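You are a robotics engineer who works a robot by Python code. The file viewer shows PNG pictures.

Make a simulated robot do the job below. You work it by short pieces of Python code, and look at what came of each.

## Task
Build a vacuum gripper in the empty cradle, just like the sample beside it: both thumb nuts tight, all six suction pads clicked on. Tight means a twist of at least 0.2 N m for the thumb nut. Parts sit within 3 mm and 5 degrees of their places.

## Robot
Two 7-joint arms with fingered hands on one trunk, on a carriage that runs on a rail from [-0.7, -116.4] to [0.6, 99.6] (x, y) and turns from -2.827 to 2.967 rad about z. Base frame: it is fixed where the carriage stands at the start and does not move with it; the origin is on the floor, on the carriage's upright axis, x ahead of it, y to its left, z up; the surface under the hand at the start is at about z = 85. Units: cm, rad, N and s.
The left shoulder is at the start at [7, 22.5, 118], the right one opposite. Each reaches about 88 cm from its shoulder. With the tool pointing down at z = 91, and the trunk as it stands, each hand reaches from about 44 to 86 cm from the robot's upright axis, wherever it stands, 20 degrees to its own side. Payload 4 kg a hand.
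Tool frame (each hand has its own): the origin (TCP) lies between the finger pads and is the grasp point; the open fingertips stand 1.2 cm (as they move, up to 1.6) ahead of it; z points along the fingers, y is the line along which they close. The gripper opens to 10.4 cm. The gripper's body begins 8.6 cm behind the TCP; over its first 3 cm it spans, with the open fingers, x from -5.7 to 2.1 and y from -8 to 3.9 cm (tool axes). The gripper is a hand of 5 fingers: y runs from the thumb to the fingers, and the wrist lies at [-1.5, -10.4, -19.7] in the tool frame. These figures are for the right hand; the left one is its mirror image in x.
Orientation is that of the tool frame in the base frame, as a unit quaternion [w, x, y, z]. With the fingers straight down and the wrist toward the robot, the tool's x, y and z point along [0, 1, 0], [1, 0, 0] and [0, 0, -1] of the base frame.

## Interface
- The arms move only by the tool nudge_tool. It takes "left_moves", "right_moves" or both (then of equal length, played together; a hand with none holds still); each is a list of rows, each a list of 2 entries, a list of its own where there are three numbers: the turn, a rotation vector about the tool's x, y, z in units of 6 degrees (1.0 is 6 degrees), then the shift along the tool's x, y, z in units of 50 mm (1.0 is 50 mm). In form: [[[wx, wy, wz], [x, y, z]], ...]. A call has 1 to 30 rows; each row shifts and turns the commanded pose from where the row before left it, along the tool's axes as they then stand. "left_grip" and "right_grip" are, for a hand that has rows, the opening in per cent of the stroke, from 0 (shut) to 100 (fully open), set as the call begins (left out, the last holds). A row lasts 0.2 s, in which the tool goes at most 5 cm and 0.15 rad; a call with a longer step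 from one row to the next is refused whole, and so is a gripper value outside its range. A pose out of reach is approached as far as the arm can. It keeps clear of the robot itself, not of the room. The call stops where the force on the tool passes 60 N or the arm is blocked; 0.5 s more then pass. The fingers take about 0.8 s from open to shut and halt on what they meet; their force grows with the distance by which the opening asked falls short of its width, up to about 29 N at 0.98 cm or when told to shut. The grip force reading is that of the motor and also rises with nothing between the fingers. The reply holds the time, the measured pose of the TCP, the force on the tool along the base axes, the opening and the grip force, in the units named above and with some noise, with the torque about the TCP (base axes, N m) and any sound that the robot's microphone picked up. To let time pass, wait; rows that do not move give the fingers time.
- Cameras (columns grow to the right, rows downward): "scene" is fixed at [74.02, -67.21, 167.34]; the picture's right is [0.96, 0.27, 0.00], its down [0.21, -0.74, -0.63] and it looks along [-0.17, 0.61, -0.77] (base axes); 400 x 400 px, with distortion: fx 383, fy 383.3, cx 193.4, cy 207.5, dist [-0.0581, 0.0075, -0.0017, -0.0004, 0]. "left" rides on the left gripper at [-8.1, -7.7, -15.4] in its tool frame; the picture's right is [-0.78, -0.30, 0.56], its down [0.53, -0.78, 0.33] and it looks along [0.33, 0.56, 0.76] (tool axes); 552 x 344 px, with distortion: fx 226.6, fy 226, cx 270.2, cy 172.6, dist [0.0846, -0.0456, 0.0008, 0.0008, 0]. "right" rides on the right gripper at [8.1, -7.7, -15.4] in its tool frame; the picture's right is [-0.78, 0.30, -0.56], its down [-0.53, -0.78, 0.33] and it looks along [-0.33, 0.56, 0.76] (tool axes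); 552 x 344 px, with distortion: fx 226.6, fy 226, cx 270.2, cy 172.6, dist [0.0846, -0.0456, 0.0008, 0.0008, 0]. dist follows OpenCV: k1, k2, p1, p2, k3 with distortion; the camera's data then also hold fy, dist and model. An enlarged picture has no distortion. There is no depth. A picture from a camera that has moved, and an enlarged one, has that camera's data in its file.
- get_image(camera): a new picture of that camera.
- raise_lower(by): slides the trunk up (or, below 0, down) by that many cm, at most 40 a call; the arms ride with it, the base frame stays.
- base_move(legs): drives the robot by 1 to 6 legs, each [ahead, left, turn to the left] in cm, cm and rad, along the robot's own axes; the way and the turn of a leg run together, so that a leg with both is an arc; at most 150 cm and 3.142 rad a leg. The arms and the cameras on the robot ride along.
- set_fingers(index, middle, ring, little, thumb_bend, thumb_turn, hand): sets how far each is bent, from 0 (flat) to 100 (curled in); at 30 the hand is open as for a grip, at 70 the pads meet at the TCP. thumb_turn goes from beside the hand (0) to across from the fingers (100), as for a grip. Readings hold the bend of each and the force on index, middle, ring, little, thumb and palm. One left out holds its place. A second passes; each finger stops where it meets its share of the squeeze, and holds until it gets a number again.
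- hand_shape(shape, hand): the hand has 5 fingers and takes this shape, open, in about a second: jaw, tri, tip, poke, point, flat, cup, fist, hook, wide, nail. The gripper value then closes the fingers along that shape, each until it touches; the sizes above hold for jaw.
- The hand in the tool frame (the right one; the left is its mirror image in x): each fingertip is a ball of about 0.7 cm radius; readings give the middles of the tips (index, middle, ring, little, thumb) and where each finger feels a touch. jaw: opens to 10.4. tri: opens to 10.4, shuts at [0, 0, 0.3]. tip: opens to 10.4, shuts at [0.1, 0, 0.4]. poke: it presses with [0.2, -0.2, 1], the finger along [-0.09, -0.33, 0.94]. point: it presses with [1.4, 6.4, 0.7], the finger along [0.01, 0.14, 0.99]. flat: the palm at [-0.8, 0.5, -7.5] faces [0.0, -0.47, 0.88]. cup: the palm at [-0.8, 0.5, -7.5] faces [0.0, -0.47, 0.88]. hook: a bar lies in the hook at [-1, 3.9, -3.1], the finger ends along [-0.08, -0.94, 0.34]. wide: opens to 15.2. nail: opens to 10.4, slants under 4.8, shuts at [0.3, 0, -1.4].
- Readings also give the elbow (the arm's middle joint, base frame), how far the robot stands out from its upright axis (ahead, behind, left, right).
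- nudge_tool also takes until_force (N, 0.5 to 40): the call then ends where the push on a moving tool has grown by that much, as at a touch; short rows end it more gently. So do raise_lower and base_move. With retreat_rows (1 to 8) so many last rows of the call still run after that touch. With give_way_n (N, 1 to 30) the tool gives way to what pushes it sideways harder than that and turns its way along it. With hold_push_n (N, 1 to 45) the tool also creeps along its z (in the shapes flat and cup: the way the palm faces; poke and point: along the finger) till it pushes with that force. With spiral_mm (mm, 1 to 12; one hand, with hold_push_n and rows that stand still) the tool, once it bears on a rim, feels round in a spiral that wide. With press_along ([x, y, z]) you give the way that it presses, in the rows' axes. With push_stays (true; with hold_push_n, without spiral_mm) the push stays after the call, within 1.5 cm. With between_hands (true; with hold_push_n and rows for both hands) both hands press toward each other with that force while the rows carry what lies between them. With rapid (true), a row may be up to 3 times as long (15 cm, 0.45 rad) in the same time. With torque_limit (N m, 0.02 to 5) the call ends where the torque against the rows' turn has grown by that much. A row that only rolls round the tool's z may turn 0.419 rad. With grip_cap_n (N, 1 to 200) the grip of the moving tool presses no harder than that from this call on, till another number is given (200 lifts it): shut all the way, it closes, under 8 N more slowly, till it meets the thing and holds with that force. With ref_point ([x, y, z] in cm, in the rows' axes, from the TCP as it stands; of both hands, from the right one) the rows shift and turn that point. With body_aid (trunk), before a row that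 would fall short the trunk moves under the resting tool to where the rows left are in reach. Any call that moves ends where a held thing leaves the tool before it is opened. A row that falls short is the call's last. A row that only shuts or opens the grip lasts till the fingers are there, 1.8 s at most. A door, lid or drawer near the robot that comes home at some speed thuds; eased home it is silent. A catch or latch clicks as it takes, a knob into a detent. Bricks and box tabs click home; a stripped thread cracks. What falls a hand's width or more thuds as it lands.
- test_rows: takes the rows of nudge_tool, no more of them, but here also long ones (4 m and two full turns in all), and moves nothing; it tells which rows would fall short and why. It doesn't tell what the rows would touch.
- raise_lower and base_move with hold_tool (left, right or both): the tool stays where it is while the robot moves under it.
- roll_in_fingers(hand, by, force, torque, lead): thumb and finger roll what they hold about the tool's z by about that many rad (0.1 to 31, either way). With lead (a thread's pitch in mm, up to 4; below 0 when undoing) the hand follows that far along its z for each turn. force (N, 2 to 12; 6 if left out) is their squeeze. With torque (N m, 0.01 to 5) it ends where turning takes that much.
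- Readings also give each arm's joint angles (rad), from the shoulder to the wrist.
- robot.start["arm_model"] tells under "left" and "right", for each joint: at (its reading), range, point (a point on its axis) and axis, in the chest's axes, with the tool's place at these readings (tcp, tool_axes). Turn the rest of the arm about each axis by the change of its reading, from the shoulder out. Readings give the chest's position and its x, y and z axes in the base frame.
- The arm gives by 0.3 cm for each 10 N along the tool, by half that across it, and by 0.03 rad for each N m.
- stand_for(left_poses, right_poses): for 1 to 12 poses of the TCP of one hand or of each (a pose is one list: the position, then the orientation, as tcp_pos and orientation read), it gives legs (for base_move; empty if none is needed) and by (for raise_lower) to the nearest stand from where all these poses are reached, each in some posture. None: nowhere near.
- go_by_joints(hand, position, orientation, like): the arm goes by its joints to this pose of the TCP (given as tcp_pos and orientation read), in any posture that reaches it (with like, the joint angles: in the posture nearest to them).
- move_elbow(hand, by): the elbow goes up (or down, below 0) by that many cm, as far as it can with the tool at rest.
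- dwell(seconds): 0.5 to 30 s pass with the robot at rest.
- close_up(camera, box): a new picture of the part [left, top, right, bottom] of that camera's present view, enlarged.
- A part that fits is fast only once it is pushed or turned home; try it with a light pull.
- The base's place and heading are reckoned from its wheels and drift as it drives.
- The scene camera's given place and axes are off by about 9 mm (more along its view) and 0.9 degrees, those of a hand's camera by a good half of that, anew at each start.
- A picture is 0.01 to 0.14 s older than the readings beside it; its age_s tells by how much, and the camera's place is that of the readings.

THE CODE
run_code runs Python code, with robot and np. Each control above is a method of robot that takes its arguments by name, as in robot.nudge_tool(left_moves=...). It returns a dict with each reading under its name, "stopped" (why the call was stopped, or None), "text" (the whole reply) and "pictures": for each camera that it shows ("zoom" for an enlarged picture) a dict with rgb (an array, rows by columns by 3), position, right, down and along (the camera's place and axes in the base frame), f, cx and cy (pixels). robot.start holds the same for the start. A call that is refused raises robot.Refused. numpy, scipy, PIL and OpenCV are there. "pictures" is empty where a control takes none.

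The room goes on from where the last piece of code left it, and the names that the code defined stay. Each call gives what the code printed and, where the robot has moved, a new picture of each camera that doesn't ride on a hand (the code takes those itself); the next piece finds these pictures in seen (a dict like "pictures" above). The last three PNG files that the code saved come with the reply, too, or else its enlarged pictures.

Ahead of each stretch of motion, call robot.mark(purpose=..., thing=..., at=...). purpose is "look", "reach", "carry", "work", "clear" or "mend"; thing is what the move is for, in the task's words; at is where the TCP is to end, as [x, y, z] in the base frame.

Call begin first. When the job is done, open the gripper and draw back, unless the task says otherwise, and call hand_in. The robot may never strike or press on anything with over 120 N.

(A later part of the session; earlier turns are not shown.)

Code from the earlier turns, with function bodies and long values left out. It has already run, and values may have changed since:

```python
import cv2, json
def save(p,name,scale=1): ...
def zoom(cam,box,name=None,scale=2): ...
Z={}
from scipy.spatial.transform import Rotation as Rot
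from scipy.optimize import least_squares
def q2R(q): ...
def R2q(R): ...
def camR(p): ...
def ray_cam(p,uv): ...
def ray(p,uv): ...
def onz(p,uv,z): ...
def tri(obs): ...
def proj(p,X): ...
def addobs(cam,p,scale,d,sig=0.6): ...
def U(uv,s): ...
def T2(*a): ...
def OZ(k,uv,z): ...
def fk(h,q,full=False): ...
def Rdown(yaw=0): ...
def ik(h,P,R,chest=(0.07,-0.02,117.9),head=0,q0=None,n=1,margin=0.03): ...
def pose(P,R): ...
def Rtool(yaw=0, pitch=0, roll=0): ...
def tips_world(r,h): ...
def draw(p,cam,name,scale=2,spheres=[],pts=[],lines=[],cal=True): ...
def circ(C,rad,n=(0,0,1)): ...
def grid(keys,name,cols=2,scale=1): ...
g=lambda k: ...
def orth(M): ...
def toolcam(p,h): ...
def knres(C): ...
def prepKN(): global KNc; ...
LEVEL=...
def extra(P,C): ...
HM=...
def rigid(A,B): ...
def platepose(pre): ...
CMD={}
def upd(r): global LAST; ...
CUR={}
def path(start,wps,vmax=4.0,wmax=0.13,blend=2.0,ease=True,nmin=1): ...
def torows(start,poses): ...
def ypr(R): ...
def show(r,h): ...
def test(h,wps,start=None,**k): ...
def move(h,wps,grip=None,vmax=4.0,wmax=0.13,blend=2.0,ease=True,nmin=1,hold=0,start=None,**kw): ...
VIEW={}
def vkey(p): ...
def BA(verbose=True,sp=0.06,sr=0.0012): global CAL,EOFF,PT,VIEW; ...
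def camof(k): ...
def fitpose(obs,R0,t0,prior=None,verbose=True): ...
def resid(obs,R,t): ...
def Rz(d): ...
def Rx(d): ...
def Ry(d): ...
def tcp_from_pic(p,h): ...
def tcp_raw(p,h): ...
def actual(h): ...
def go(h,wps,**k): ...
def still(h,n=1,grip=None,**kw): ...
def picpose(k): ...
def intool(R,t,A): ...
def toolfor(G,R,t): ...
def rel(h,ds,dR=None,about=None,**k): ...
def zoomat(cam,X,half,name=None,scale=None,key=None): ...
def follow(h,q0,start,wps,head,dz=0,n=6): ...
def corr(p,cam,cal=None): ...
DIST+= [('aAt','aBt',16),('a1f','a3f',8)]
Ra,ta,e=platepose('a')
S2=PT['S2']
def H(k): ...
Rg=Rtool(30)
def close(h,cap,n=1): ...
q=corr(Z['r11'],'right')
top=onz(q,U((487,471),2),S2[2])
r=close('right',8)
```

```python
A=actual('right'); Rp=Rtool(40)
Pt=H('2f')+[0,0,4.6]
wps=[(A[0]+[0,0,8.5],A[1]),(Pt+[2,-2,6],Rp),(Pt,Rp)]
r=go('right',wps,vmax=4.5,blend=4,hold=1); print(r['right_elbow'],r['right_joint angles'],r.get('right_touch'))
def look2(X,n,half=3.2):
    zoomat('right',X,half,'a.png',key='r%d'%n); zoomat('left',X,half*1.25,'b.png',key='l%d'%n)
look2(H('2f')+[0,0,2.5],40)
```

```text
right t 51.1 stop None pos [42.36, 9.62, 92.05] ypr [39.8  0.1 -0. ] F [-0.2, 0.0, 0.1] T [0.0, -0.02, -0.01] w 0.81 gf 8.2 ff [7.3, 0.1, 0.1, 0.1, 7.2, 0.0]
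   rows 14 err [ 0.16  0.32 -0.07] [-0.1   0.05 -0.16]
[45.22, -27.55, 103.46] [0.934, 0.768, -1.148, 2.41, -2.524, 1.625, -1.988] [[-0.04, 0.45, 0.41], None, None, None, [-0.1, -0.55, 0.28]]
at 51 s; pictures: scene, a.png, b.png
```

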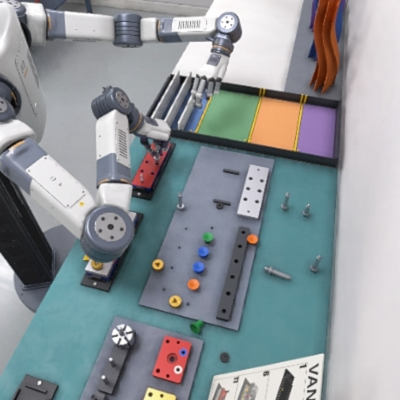

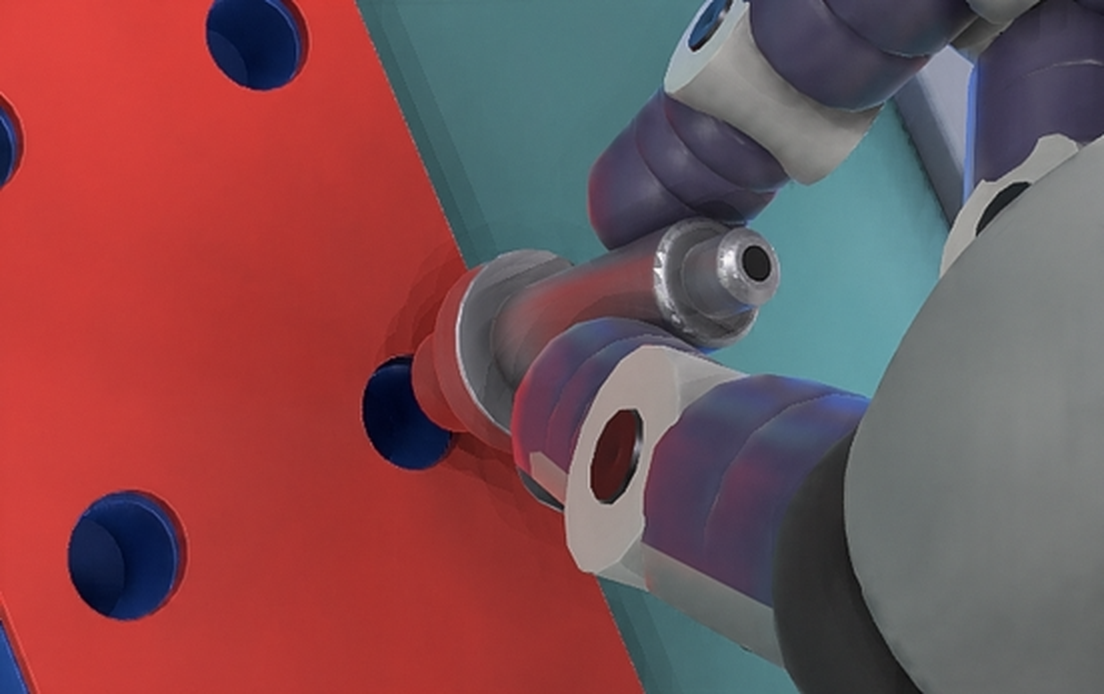

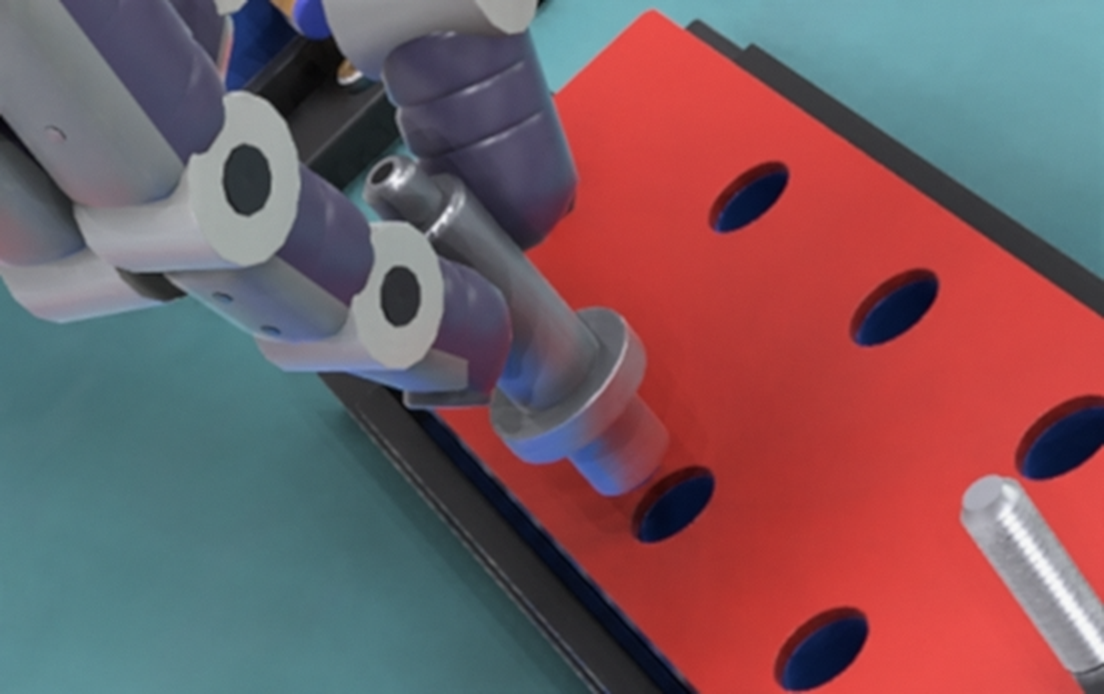

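```python
def shifted(k,refs):
    """camera of picture k, slid sideways so that known points fall on their picked pixels"""
    q=corr(Z[k],camof(k)); sc=2.5 if k[0]=='s' else 2
    if refs:
        A=np.zeros((3,3));b=np.zeros(3)
        for X,uv in refs:
            o,d=ray(q,U(uv,sc)); M=np.eye(3)-np.outer(d,d); A+=M; b+=M@(np.array(X)-o)
        sh=np.linalg.solve(A+0.02*np.eye(3),b); q['position']=q['position']+sh; print('  ',k,'shift',sh)
    return q,sc
def fitaxis(views,top0,ax0=(0,0,1),axsig=0.05,zsig=None):
    """views: (key, refs, top pixel or None, [(pixel, radius)] on the outline, [(pixel, depth below top)] on the axis)"""
    L=[]
    for v in views:
        k,refs,tp,sil=v[:4]; q,sc=shifted(k,refs)
        if tp: L.append(('p',ray(q,U(tp,sc)),0))
        for uv,rad in sil: L.append(('s',ray(q,U(uv,sc)),rad))
        if len(v)>4:
            for uv,dp in v[4]: L.append(('p',ray(q,U(uv,sc)),dp))
    ax0=np.array(ax0,float); ax0/=np.linalg.norm(ax0); e1=np.cross(ax0,[0.3,0.9,0.1]); e1/=np.linalg.norm(e1); e2=np.cross(ax0,e1)
    def un(x):
        a=ax0+x[3]*e1+x[4]*e2; return top0+x[:3],a/np.linalg.norm(a)
    def f(x):
        T,a=un(x); r=[]
        for kind,(o,d),v in L:
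            if kind=='p': r+=list(np.cross(T-v*a-o,d)/0.02)
            else:
                n=np.cross(a,d); n/=np.linalg.norm(n); r.append((abs((T-o)@n)-v)/0.03)
        return np.r_[r,x[3:]/axsig,x[:2]/1.0,x[2]/(zsig or 1.0)]
    s=least_squares(f,np.zeros(5)); T,a=un(s.x)
    print('top',T,'axis',a,'tilt %.1f'%np.degrees(np.arccos(abs(a[2]))),'res',s.fun[:-5].round(1))
    return T,a
def stemlines(T,a,L):
    return [circ(T-a*h,rr,a) for h,rr in [(0,0.2),(0.6,RS),(L-1.6,RC),(L-1.2,RC),(L-0.1,RF)]]
RS,RC,RF=0.55,0.95,0.53
T,a=fitaxis([('l40',[(H('3n'),(749,197)),(H('2n'),(894,307)),(H('2f'),(673,504)),(H('1f'),(822,649))],(382,173),[((492,422),RC),((605,308),RC),((585,478),RF),((655,415),RF)]),
             ('r40',[(H('2n'),(127,555))],(756,263),[((530,250),RC),((610,252),RS)])],CUR['right'][0]+[0,0,1])
print('foot',T-a*4.85,'hole',H('2f'))
draw(Z['l40'],'left','a.png',lines=stemlines(T,a,4.85)+[circ(H(k),0.6) for k in HM])
draw(Z['r40'],'right','b.png',lines=stemlines(T,a,4.85)+[circ(H(k),0.6) for k in HM])
```

```text
l40 shift [-0.021  0.019 -0.014]
   r40 shift [0.167 0.08  0.061]
top [42.448  9.581 93.119] axis [0.039 0.061 0.997] tilt 4.1 res [ 0.1  0.  -0.1 -3.3 -3.7 -0.8 -0.6 -0.2 -0.1 -0.1 -0.9  1.4]
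foot [42.26   9.286 88.282] hole [42.202  9.3   87.52 ]
at 51 s; pictures: a.png, b.png
```

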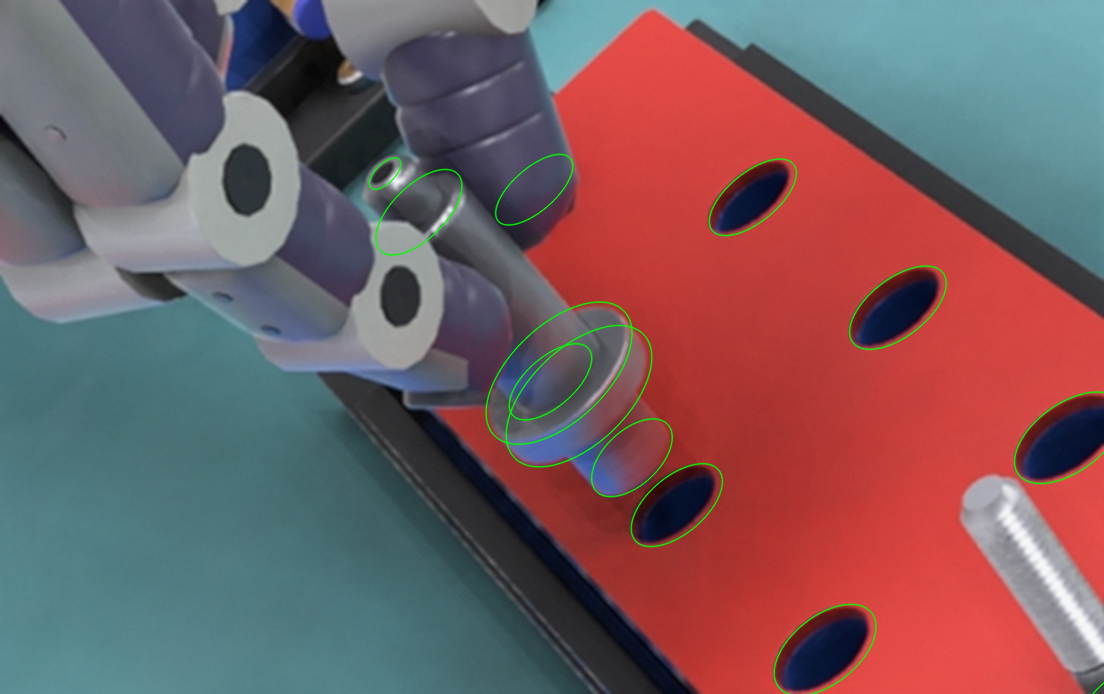

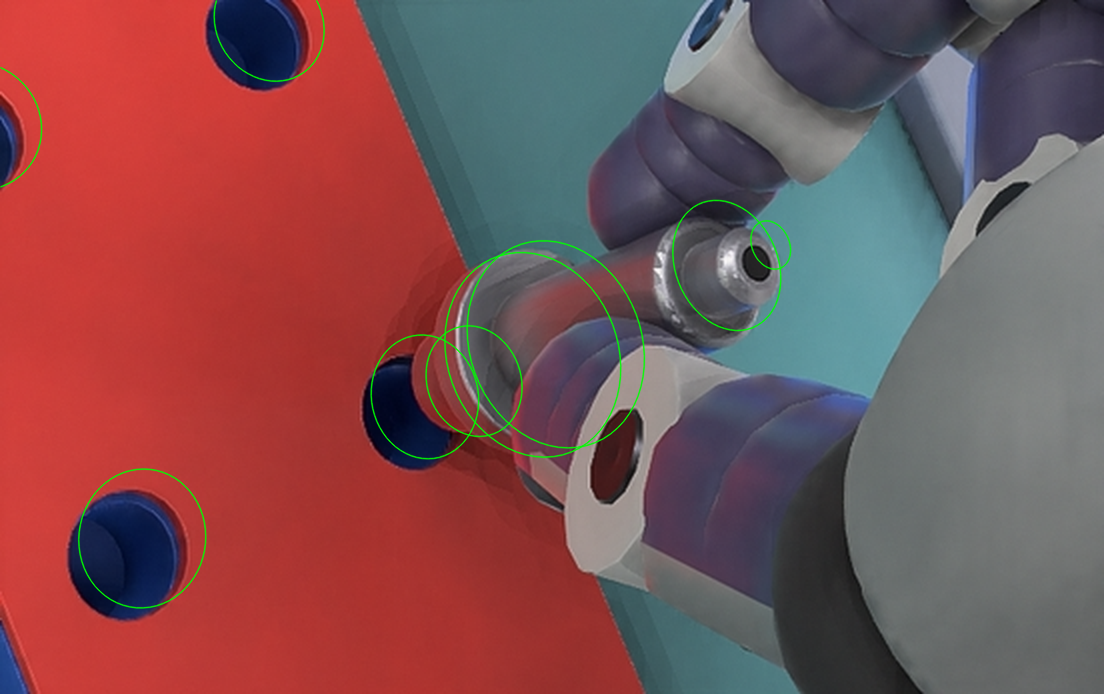

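```python
RS,RC,RF=0.53,0.85,0.5
V=[('l40',[(H('3n'),(749,197)),(H('2n'),(894,307)),(H('2f'),(673,504)),(H('1f'),(822,649))],(382,173),[((492,422),RC),((605,308),RC),((585,478),RF),((655,415),RF)]),
   ('r40',[(H('2n'),(127,555))],(756,263),[((530,250),RC),((610,252),RS)])]
T,a=fitaxis(V,CUR['right'][0]+[0,0,1])
print('foot',T-a*4.85,'hole',H('2f'))
def drawq(v,name,lines):
    q,sc=shifted(v[0],v[1]); draw(q,None,name,sc,lines=lines,cal=False)
drawq(V[0],'a.png',stemlines(T,a,4.85)+[circ(H(k),0.55) for k in HM if len(k)==2])
drawq(V[1],'b.png',stemlines(T,a,4.85)+[circ(H(k),0.55) for k in HM if len(k)==2])
print(picpose('r40')[0],CUR['right'][0])
```

```text
l40 shift [-0.021  0.019 -0.014]
   r40 shift [0.167 0.08  0.061]
top [42.448  9.578 93.118] axis [0.037 0.029 0.999] tilt 2.7 res [ 0.1  0.  -0.1 -0.1 -0.4  0.1  0.4 -0.1 -0.1 -0.  -0.4  0.4]
foot [42.267  9.437 88.274] hole [42.202  9.3   87.52 ]
   l40 shift [-0.021  0.019 -0.014]
   r40 shift [0.167 0.08  0.061]
[42.162  9.51  92.039] [42.36  9.62 92.05]
at 51 s; pictures: a.png, b.png
```

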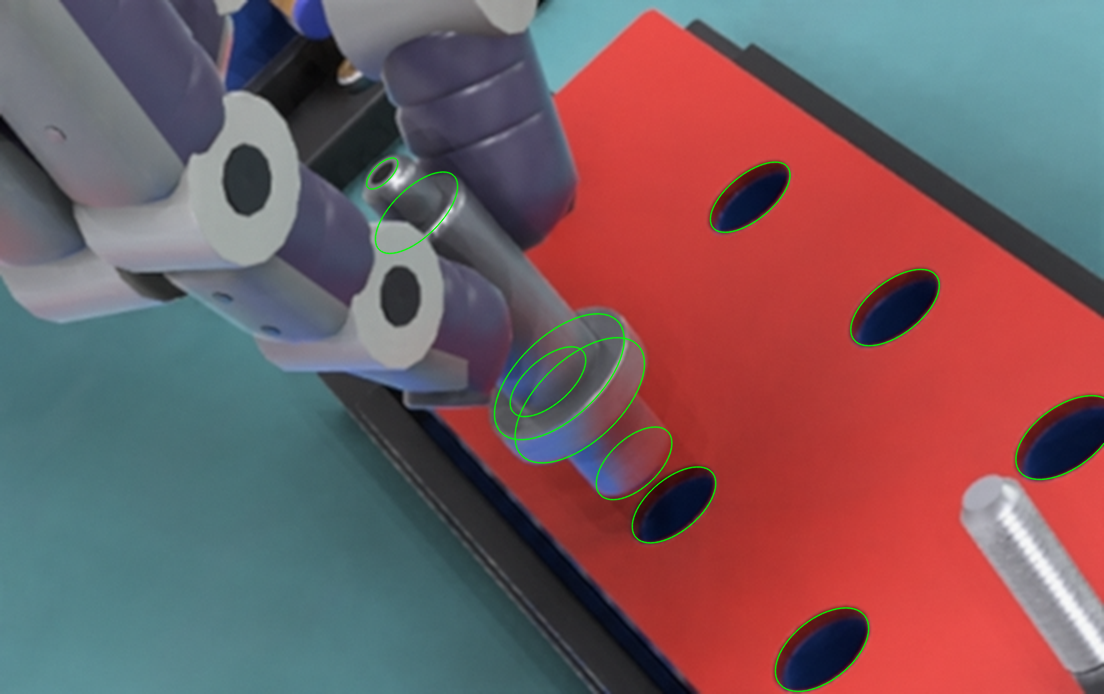

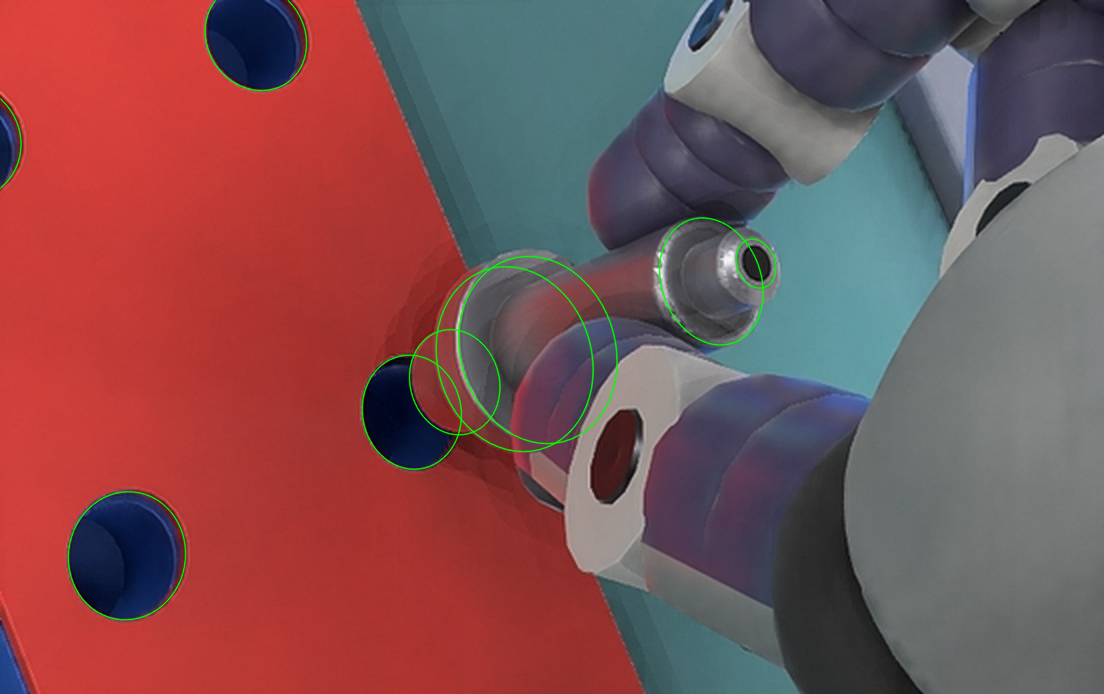

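```python
RC=0.89
T,a=fitaxis(V,CUR['right'][0]+[0,0,1])
def upright(a):
    v=np.cross(a,[0,0,1.]); s=np.linalg.norm(v)
    return Rot.from_rotvec(v/s*np.arctan2(s,a[2])).as_matrix() if s>1e-6 else np.eye(3)
def insert(h,foot,a,target,depth,force=4,vmax=0.3,gap=0.3,extra=0.25,**kw):
    st=actual(h); P,R=st; dR=upright(a); d=np.array(target)-foot
    P1=foot+dR@(P-foot)+d+[0,0,min(gap,-d[2])]; P2=foot+dR@(P-foot)+d-[0,0,depth+extra]
    ps=path(st,[(P1,dR@R)],vmax=0.4,wmax=0.03,ease=False); ps+=[ps[-1]]; ps+=path(ps[-1],[(P2,dR@R)],vmax=vmax,ease=False)
    r=robot.nudge_tool(**{h+'_moves':torows(st,ps)},until_force=force,**kw); upd(r); show(r,h); CMD[h]=None
    print('   left to the seat',round(actual(h)[0][2]-P2[2]-extra,2),'touch',r.get(h+'_touch'),[l for l in r['text'].split('\n') if 'sound' in l or 'heard' in l or 'click' in l])
    return r
r=insert('right',T-a*4.85,a,H('2f')+[-0.02,0,0],1.2)
look2(H('2f')+[0,0,2],41)
```

```text
l40 shift [-0.021  0.019 -0.014]
   r40 shift [0.167 0.08  0.061]
top [42.448  9.578 93.118] axis [0.037 0.029 0.999] tilt 2.7 res [ 0.1  0.  -0.1 -0.1 -0.4  0.1  0.4 -0.1 -0.1 -0.  -0.4  0.4]
right t 53.4 stop None pos [42.18, 9.45, 90.04] ypr [39.8 -2.9 -0.2] F [-0.9, -1.0, 1.7] T [-0.04, 0.0, -0.02] w 0.73 gf 8.4 ff [6.9, 0.0, 0.0, 0.1, 7.7, 0.0]
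   left to the seat -0.07 touch [[0.1, 0.41, 0.4], None, None, None, [0.04, -0.58, 0.33]] []
at 53 s; pictures: scene, a.png, b.png
```

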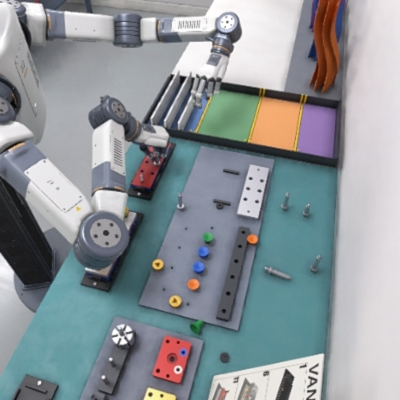

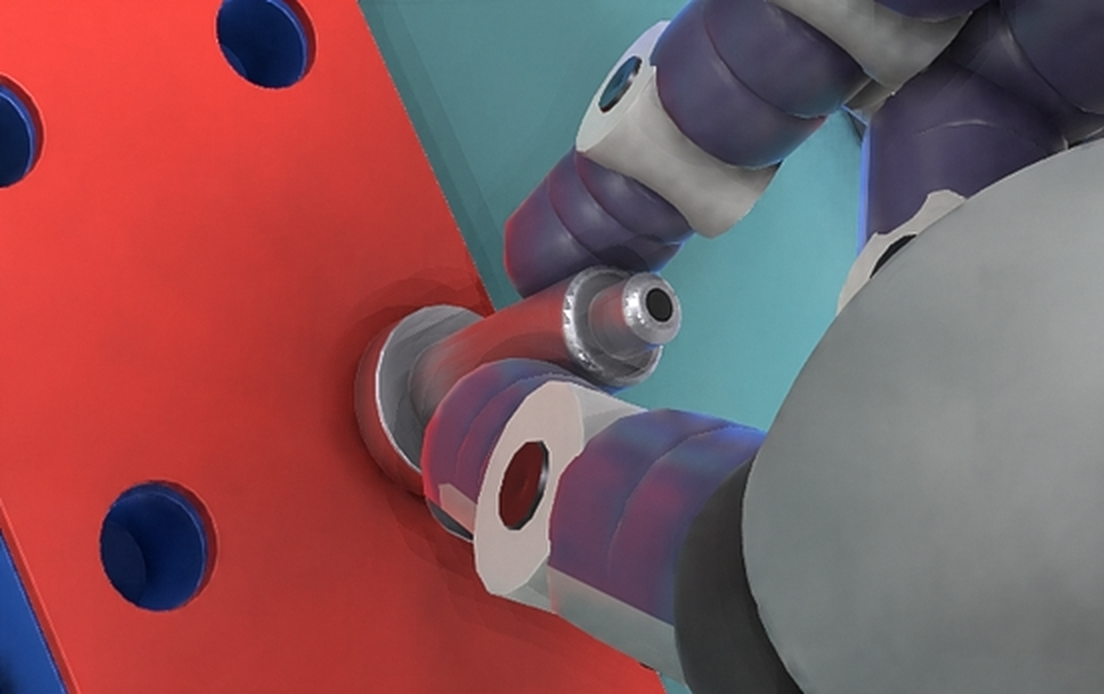

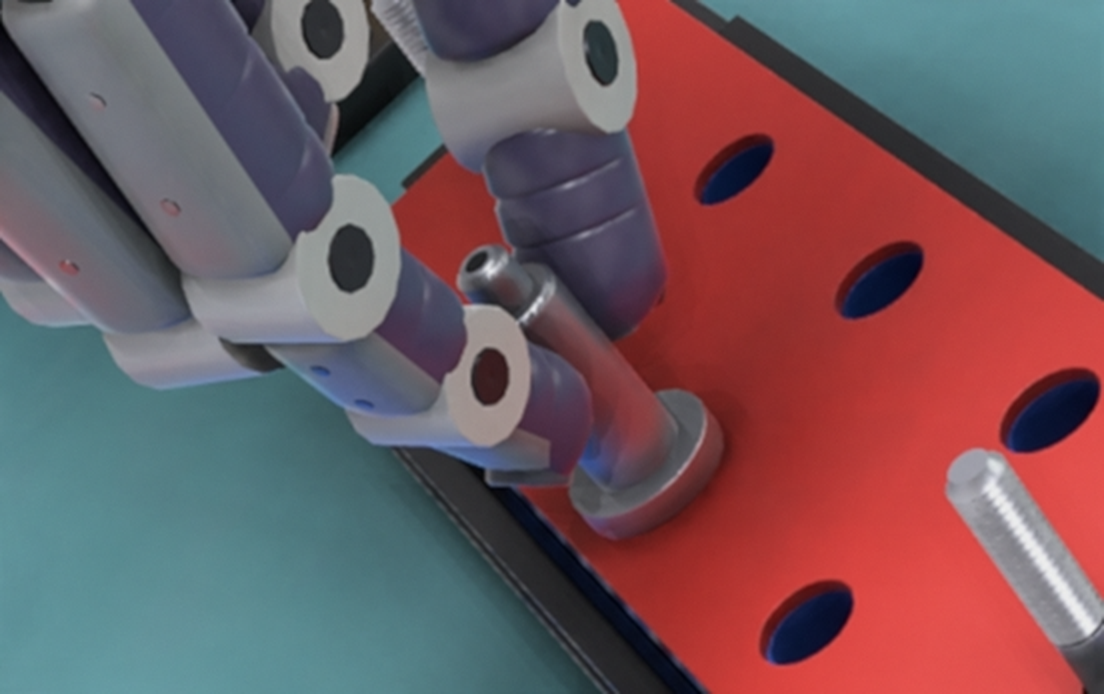

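```python
print(T2(('l41',(478,261)),('r41',(658,304))))
robot.mark(purpose="clear",thing="short stem",at=[42.2,9.4,95.0])
r=still('right',1,grip=21)
A=actual('right'); S1=PT['S1']; Rg=Rtool(24)
wps=[(A[0]+[0,0,7],A[1]),(S1+[0,0,8],Rg),(S1+[0,0,2.0],Rg)]
print(test('right',wps))
robot.mark(purpose="reach",thing="second short stem",at=[float(v) for v in S1+[0,0,-1.1]])
r=go('right',wps,vmax=4.5,blend=4); print(r['right_elbow'],r['right_joint angles'])
def findbore(cam,X,rad,name=None,key=None,thr=None):
    z=zoomat(cam,X,2.3 if cam!='scene' else 6); q=corr(z,cam); uv=proj(q,X)[0]; D=np.linalg.norm(X-q['position']); rp=rad*z['f']/D
    gimg=np.asarray(z['rgb']).astype(float).max(2); best=None
    yy,xx=np.mgrid[:gimg.shape[0],:gimg.shape[1]]
    gs=cv2.GaussianBlur(gimg,(0,0),rp*0.55); gl=cv2.GaussianBlur(gimg,(0,0),rp*1.4); sc=(gl-gs)/(gl+15)
    sc[(xx-uv[0])**2+(yy-uv[1])**2>(0.55*z['f']/D)**2]=-9
    v,u=np.unravel_index(sc.argmax(),sc.shape)
    near=(xx-u)**2+(yy-v)**2<(1.7*rp)**2; lo=np.percentile(gimg[near],5); hi=np.percentile(gimg[near],75)
    n,lab=cv2.connectedComponents(((gimg<lo+0.4*(hi-lo))&near).astype(np.uint8)); m=lab==lab[v,u]
    c=np.array([xx[m].mean(),yy[m].mean()]); P=onz(q,c,X[2])
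    if key: Z[key]=z
    if name: draw(z,cam,name,2,pts=[P],lines=[circ(X,rad)])
    print('bore',cam,P,'moved',(P-X).round(2),'area ratio %.2f'%(m.sum()/(np.pi*rp*rp)))
    return P,z,c
top,z,c=findbore('right',S1,0.15,'a.png','r42')
print(picpose('r42')[0])
```

```text
(array([42.266,  9.345, 91.119]), [0.04, 0.04])
right t 54.8 stop None pos [42.19, 9.44, 89.9] ypr [39.8 -2.9 -0.2] F [0.1, -0.6, 0.8] T [0.0, -0.01, -0.04] w 2.37 gf 0.0 ff [0.0, 0.0, 0.0, 0.0, 0.0, 0.1]
   tips [[0.13, 1.74, 0.4], [-0.83, -0.34, -4.85], [-2.54, -0.56, -5.68], [-3.58, -0.84, -6.16], [0.06, -1.85, 0.32]] touch None mean [-0.19, -0.25, 0.8]
every row is in reach
right fingertips at the last pose, as now bent (base frame): [[87.6, 3.8, 91.3], [86.0, 2.1, 96.5], [86.5, 0.5, 97.4], [86.7, -0.6, 97.9], [84.3, 2.3, 91.4]]
right t 58.7 stop None pos [86.03, 3.2, 91.74] ypr [23.9  0.1  0.2] F [0.9, 0.5, -0.5] T [-0.02, 0.0, -0.02] w 2.37 gf 0.1 ff [0.1, 0.1, 0.0, 0.0, 0.0, 0.0]
   rows 15 err [0.02 0.05 0.06] [ 0.12  0.19 -0.08]
[49.27, -18.75, 110.12] [1.262, 0.543, -0.997, 0.75, -2.159, 1.009, -2.951]
bore right [85.939  3.057 89.68 ] moved [-0.07 -0.09  0.  ] area ratio 0.84
[85.95   2.927 91.44 ]
at 59 s; pictures: scene, a.png
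```

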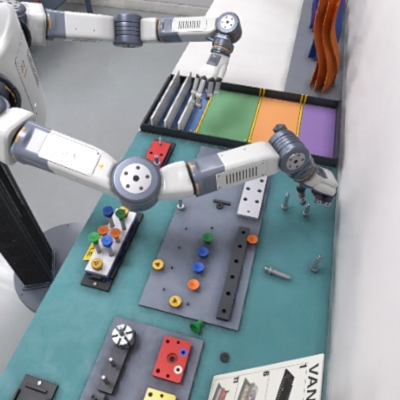

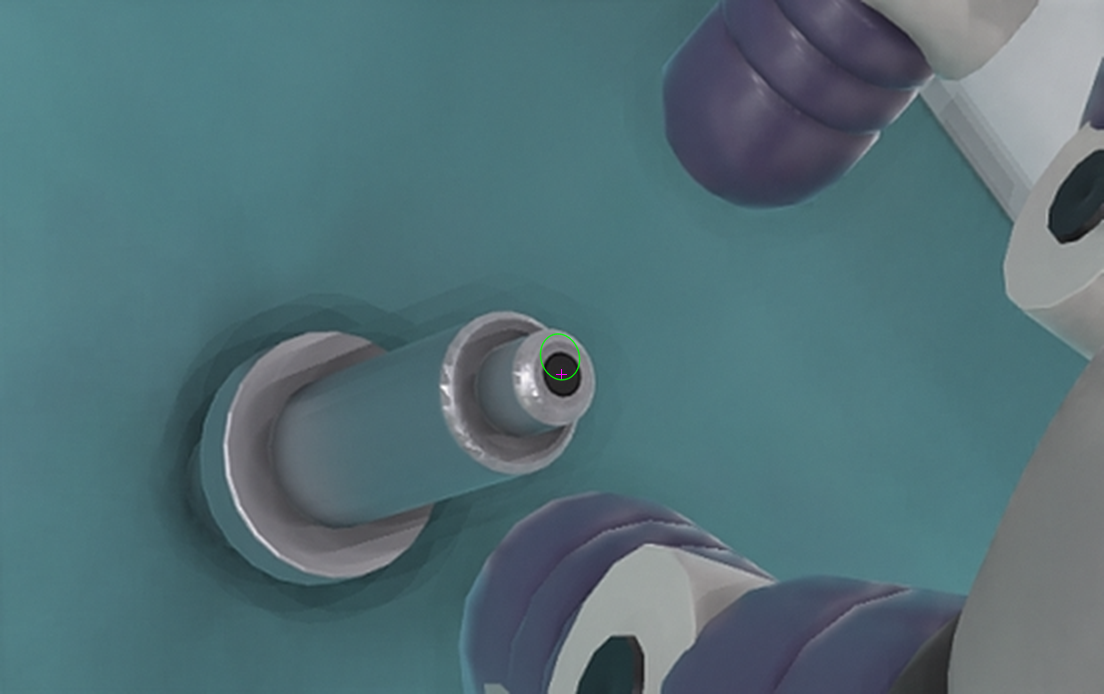

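```python
def relpos(z,c,Xz,h='right'):
    """place of pixel c (at height Xz) in the frame in which actual() stands"""
    Pp,_=tcp_raw(z,h); A=actual(h); Pe=0.5*(Pp+CUR[h][0]); q=corr(z,h)
    return onz(q,c,Xz+(Pp[2]-Pe[2]))-Pp+A[0]
top=relpos(z,c,S1[2]); print(top)
r=go('right',[(top+[0,0,-1.1],Rtool(22))],vmax=1.2)
r=close('right',8)
Z['r43']=zoom('right',[200,170,310,260],'c.png',2)
ok=0.6<r['right_width']<1.1
if ok:
    robot.mark(purpose="carry",thing="second short stem into the middle row",at=[float(v) for v in H('2n')+[0,0,2.5]])
    A=actual('right'); Rp=Rtool(40,1.5); Pt=H('2n')+[0,0,4.6]
    wps=[(A[0]+[0,0,9],A[1]),(Pt+[3,0,5.5],Rp),(Pt+[0,0,4],Rp),(Pt,Rp)]
    t=test('right',wps); print(t)
    if t.startswith('every'):
        r=go('right',wps,vmax=4.5,blend=4,hold=1); print(r['right_elbow'],r['right_joint angles'],r.get('right_touch'))
        look2(H('2n')+[0,0,2.5],44)
```

```text
[86.055  3.102 89.62 ]
right t 60.5 stop None pos [86.03, 3.13, 88.56] ypr [21.9  0.1 -0.2] F [-0.3, 0.0, 0.5] T [0.04, 0.0, -0.01] w 2.37 gf 0.2 ff [0.0, 0.1, 0.0, 0.1, 0.0, 0.0]
   rows 4 err [-0.02  0.03  0.04] [-0.25  0.03 -0.08]
right t 62.9 stop None pos [86.18, 3.17, 88.63] ypr [21.9  0.1 -0.2] F [0.7, -0.3, 0.0] T [-0.01, 0.03, -0.03] w 0.72 gf 3.1 ff [2.8, 0.0, 0.0, 0.0, 2.8, 0.0]
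   tips [[0.15, 1.03, 0.41], [-0.79, -0.3, -5.62], [-2.55, -0.53, -6.3], [-3.56, -0.69, -6.82], [0.06, -1.14, 0.26]] touch [[0.06, 0.53, 0.38], None, None, None, [0.13, -0.59, 0.28]] mean [-0.04, -0.05, 0.03]
right hand would fall short: row 16 (row 16: joint 4 at its end (1 is at the shoulder); short by 0.8 cm and 0.0 rad; another posture of the arm reaches the last pose; with body_aid the robot looks for a place from which the rows are in reach)
right fingertips at the last pose, as now bent (base frame): [[39.6, 10.0, 91.7], [39.0, 8.4, 97.7], [39.9, 6.9, 98.4], [40.5, 6.0, 98.9], [37.9, 8.5, 91.8]]
at 63 s; pictures: scene, c.png
```

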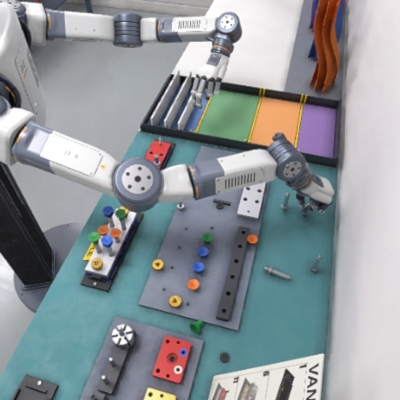

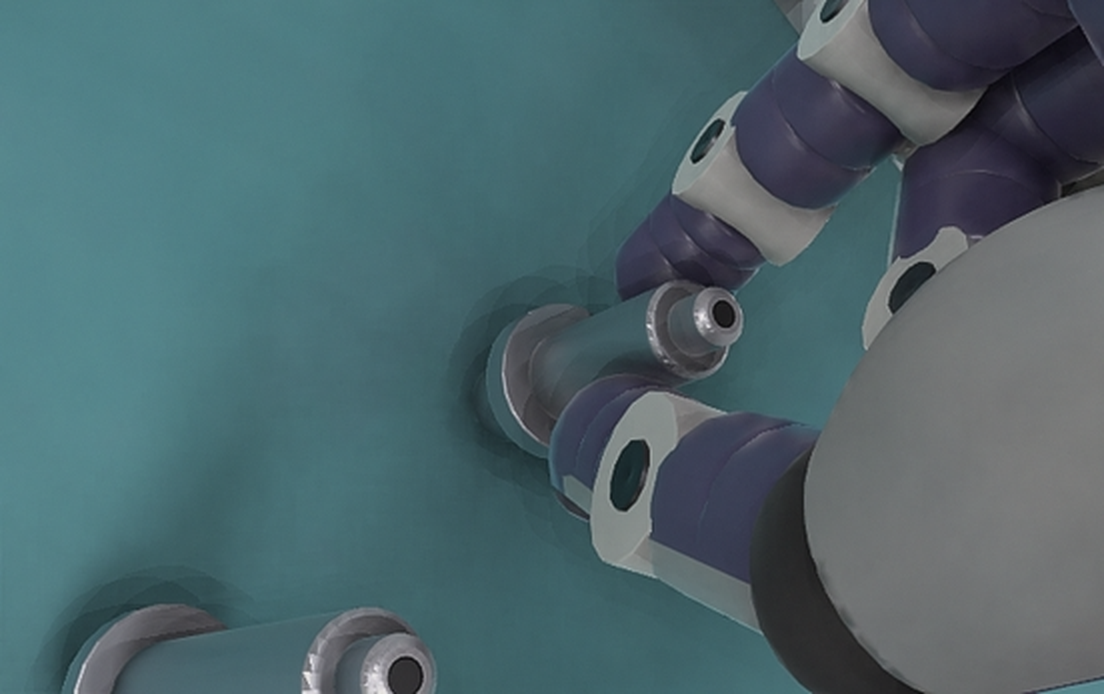

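```python
A=actual('right'); Pt=H('2n')+[0,0,4.6]
for yaw in [55,70,85,-40]:
    Rp=Rtool(yaw,1.5)
    wps=[(A[0]+[0,0,9],A[1]),(Pt+[8,3,5],Rp),(Pt+[0.5,1.5,3.5],Rp),(Pt,Rp),(Pt-[0,0,2],Rp),(Pt+[0,0,3],Rp)]
    print(yaw,test('right',wps).split('\n')[0])
    e,q=ik('right',Pt,Rp,chest=(0.1,0,118),head=0.464,q0=[0.934,0.768,-1.148,2.41,-2.524,1.625,-1.988]); print(e,q,(np.array(fk('right',q,True)[2])@Rz(26.6).T+[0,0,118])[3])
```

```text
55 every row is in reach
0.2518562077078905 [ 1.359  0.885 -1.632  2.483 -2.451  1.266 -1.924] [ 47.7   -29.288 113.04 ]
70 every row is in reach
0.0002713104516184868 [ 1.087  0.951 -1.321  2.447 -2.306  1.17  -2.389] [ 45.31  -32.165 108.527]
85 every row is in reach
0.0004616303216662241 [ 1.432  1.003 -1.672  2.375 -2.079  0.858 -2.651] [ 46.34  -32.82  115.056]
-40 every row is in reach
1.613431939478375e-05 [ 1.647  0.271 -1.854  2.134 -1.729  1.977 -0.122] [ 49.281  -8.595 119.981]
at 63 s; pictures: scene
```

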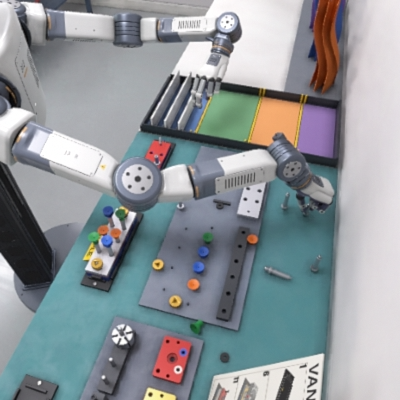

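```python
Rp=Rtool(68,1.5)
wps=[(A[0]+[0,0,9],A[1]),(Pt+[8,3,5],Rp),(Pt+[0.5,1.5,3.5],Rp),(Pt,Rp)]
r=go('right',wps,vmax=4.5,blend=4,hold=1); print(r['right_elbow'],r['right_joint angles'],r.get('right_touch'))
look2(H('2n')+[0,0,2.5],44)
```

```text
right t 66.7 stop None pos [38.85, 9.35, 92.03] ypr [67.9 -1.5  0.1] F [0.0, -0.6, 0.3] T [-0.03, -0.04, 0.01] w 0.94 gf 4.1 ff [2.7, 0.0, 0.0, 0.0, 2.7, 0.0]
   rows 17 err [-0.15  0.03 -0.09] [ 0.03  0.05 -0.15]
[43.86, -31.89, 104.16] [0.881, 0.899, -1.1, 2.459, -2.337, 1.297, -2.44] [[0.08, 0.52, 0.36], None, None, None, [0.31, -0.62, 0.29]]
at 67 s; pictures: scene, a.png, b.png
```

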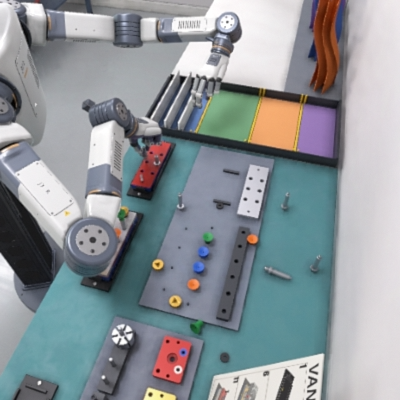

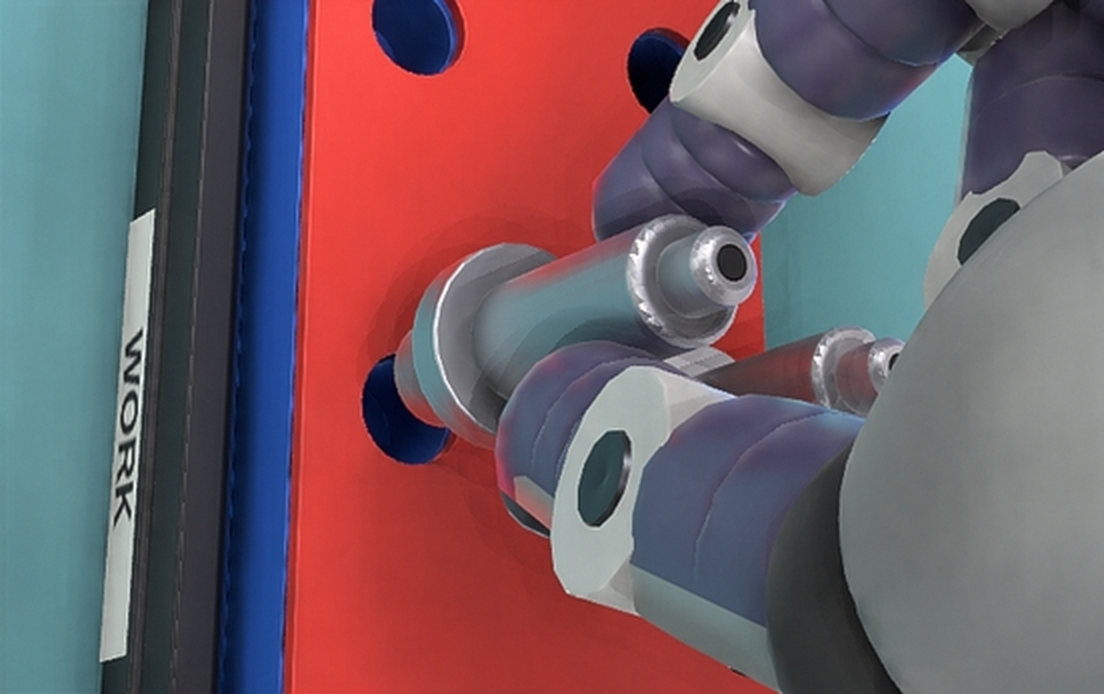

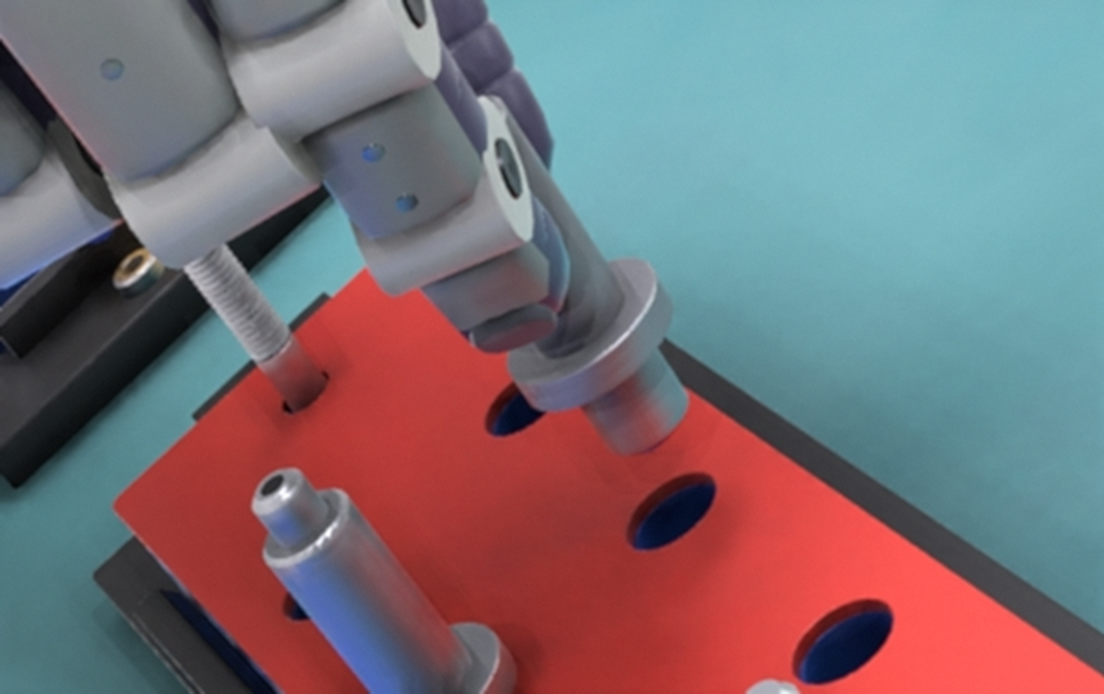

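```python
RC=0.87
V=[('l44',[(H('2n'),(672,511)),(H('1n'),(843,641))],None,[((511,380),RC),((651,266),RC),((596,431),RF),((679,384),RF)],[((581,322),3.25)]),
   ('r44',[(H('2n'),(408,408)),(H('1n'),(417,25))],(732,262),[((503,243),RC),((590,245),RS),((400,345),RF)][:2])]
T,a=fitaxis(V,CUR['right'][0]+[0,0,1])
print('foot',T-a*4.85,'hole',H('2n'))
drawq(V[0],'a.png',stemlines(T,a,4.85)+[circ(H(k),0.55) for k in HM if len(k)==2])
drawq(V[1],'b.png',stemlines(T,a,4.85)+[circ(H(k),0.55) for k in HM if len(k)==2])
```

```text
l44 shift [-0.018  0.027 -0.029]
   r44 shift [0.126 0.011 0.042]
top [38.636  9.357 93.362] axis [-0.013 -0.014  1.   ] tilt 1.1 res [ 1.3  0.9 -0.4 -0.5  0.   0.2 -0.3 -0.2 -0.1 -0.1 -0.3  0.6]
foot [38.701  9.423 88.513] hole [39.002  9.323 87.523]
   l44 shift [-0.018  0.027 -0.029]
   r44 shift [0.126 0.011 0.042]
at 67 s; pictures: a.png, b.png
```

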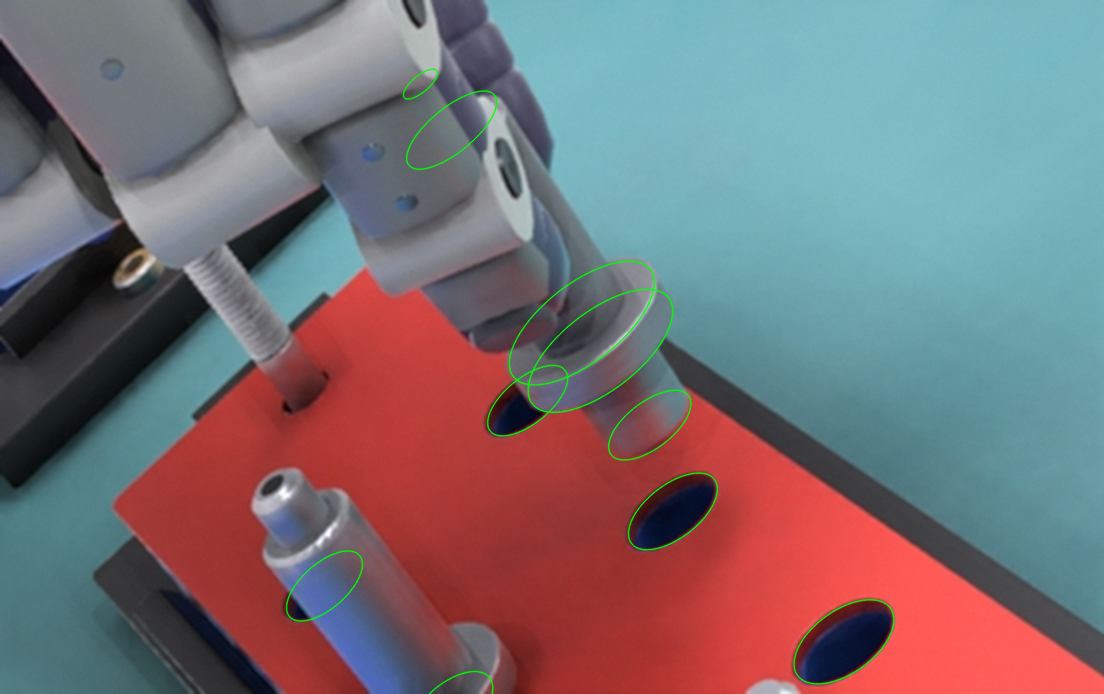

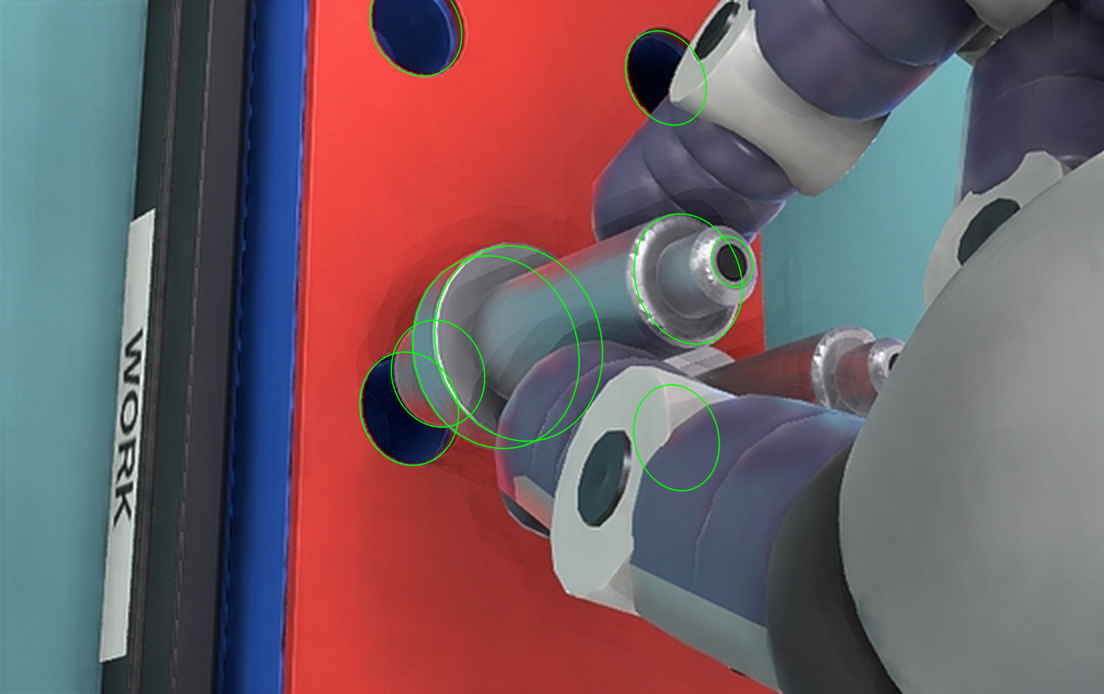

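```python
r=insert('right',T-a*4.8,a,H('2n')+[-0.02,0,0],1.15,force=3.5)
look2(H('2n')+[0,0,2],45)
```

```text
right t 69.3 stop None pos [39.17, 9.3, 89.83] ypr [67.9 -0.8  0.3] F [1.8, -1.5, 1.5] T [0.0, 0.03, -0.02] w 0.91 gf 7.4 ff [4.0, 0.0, 0.1, 0.0, 4.4, 0.0]
   left to the seat -0.11 touch [[0.13, 0.52, 0.39], None, None, None, [0.19, -0.58, 0.29]] []
at 69 s; pictures: scene, a.png, b.png
```

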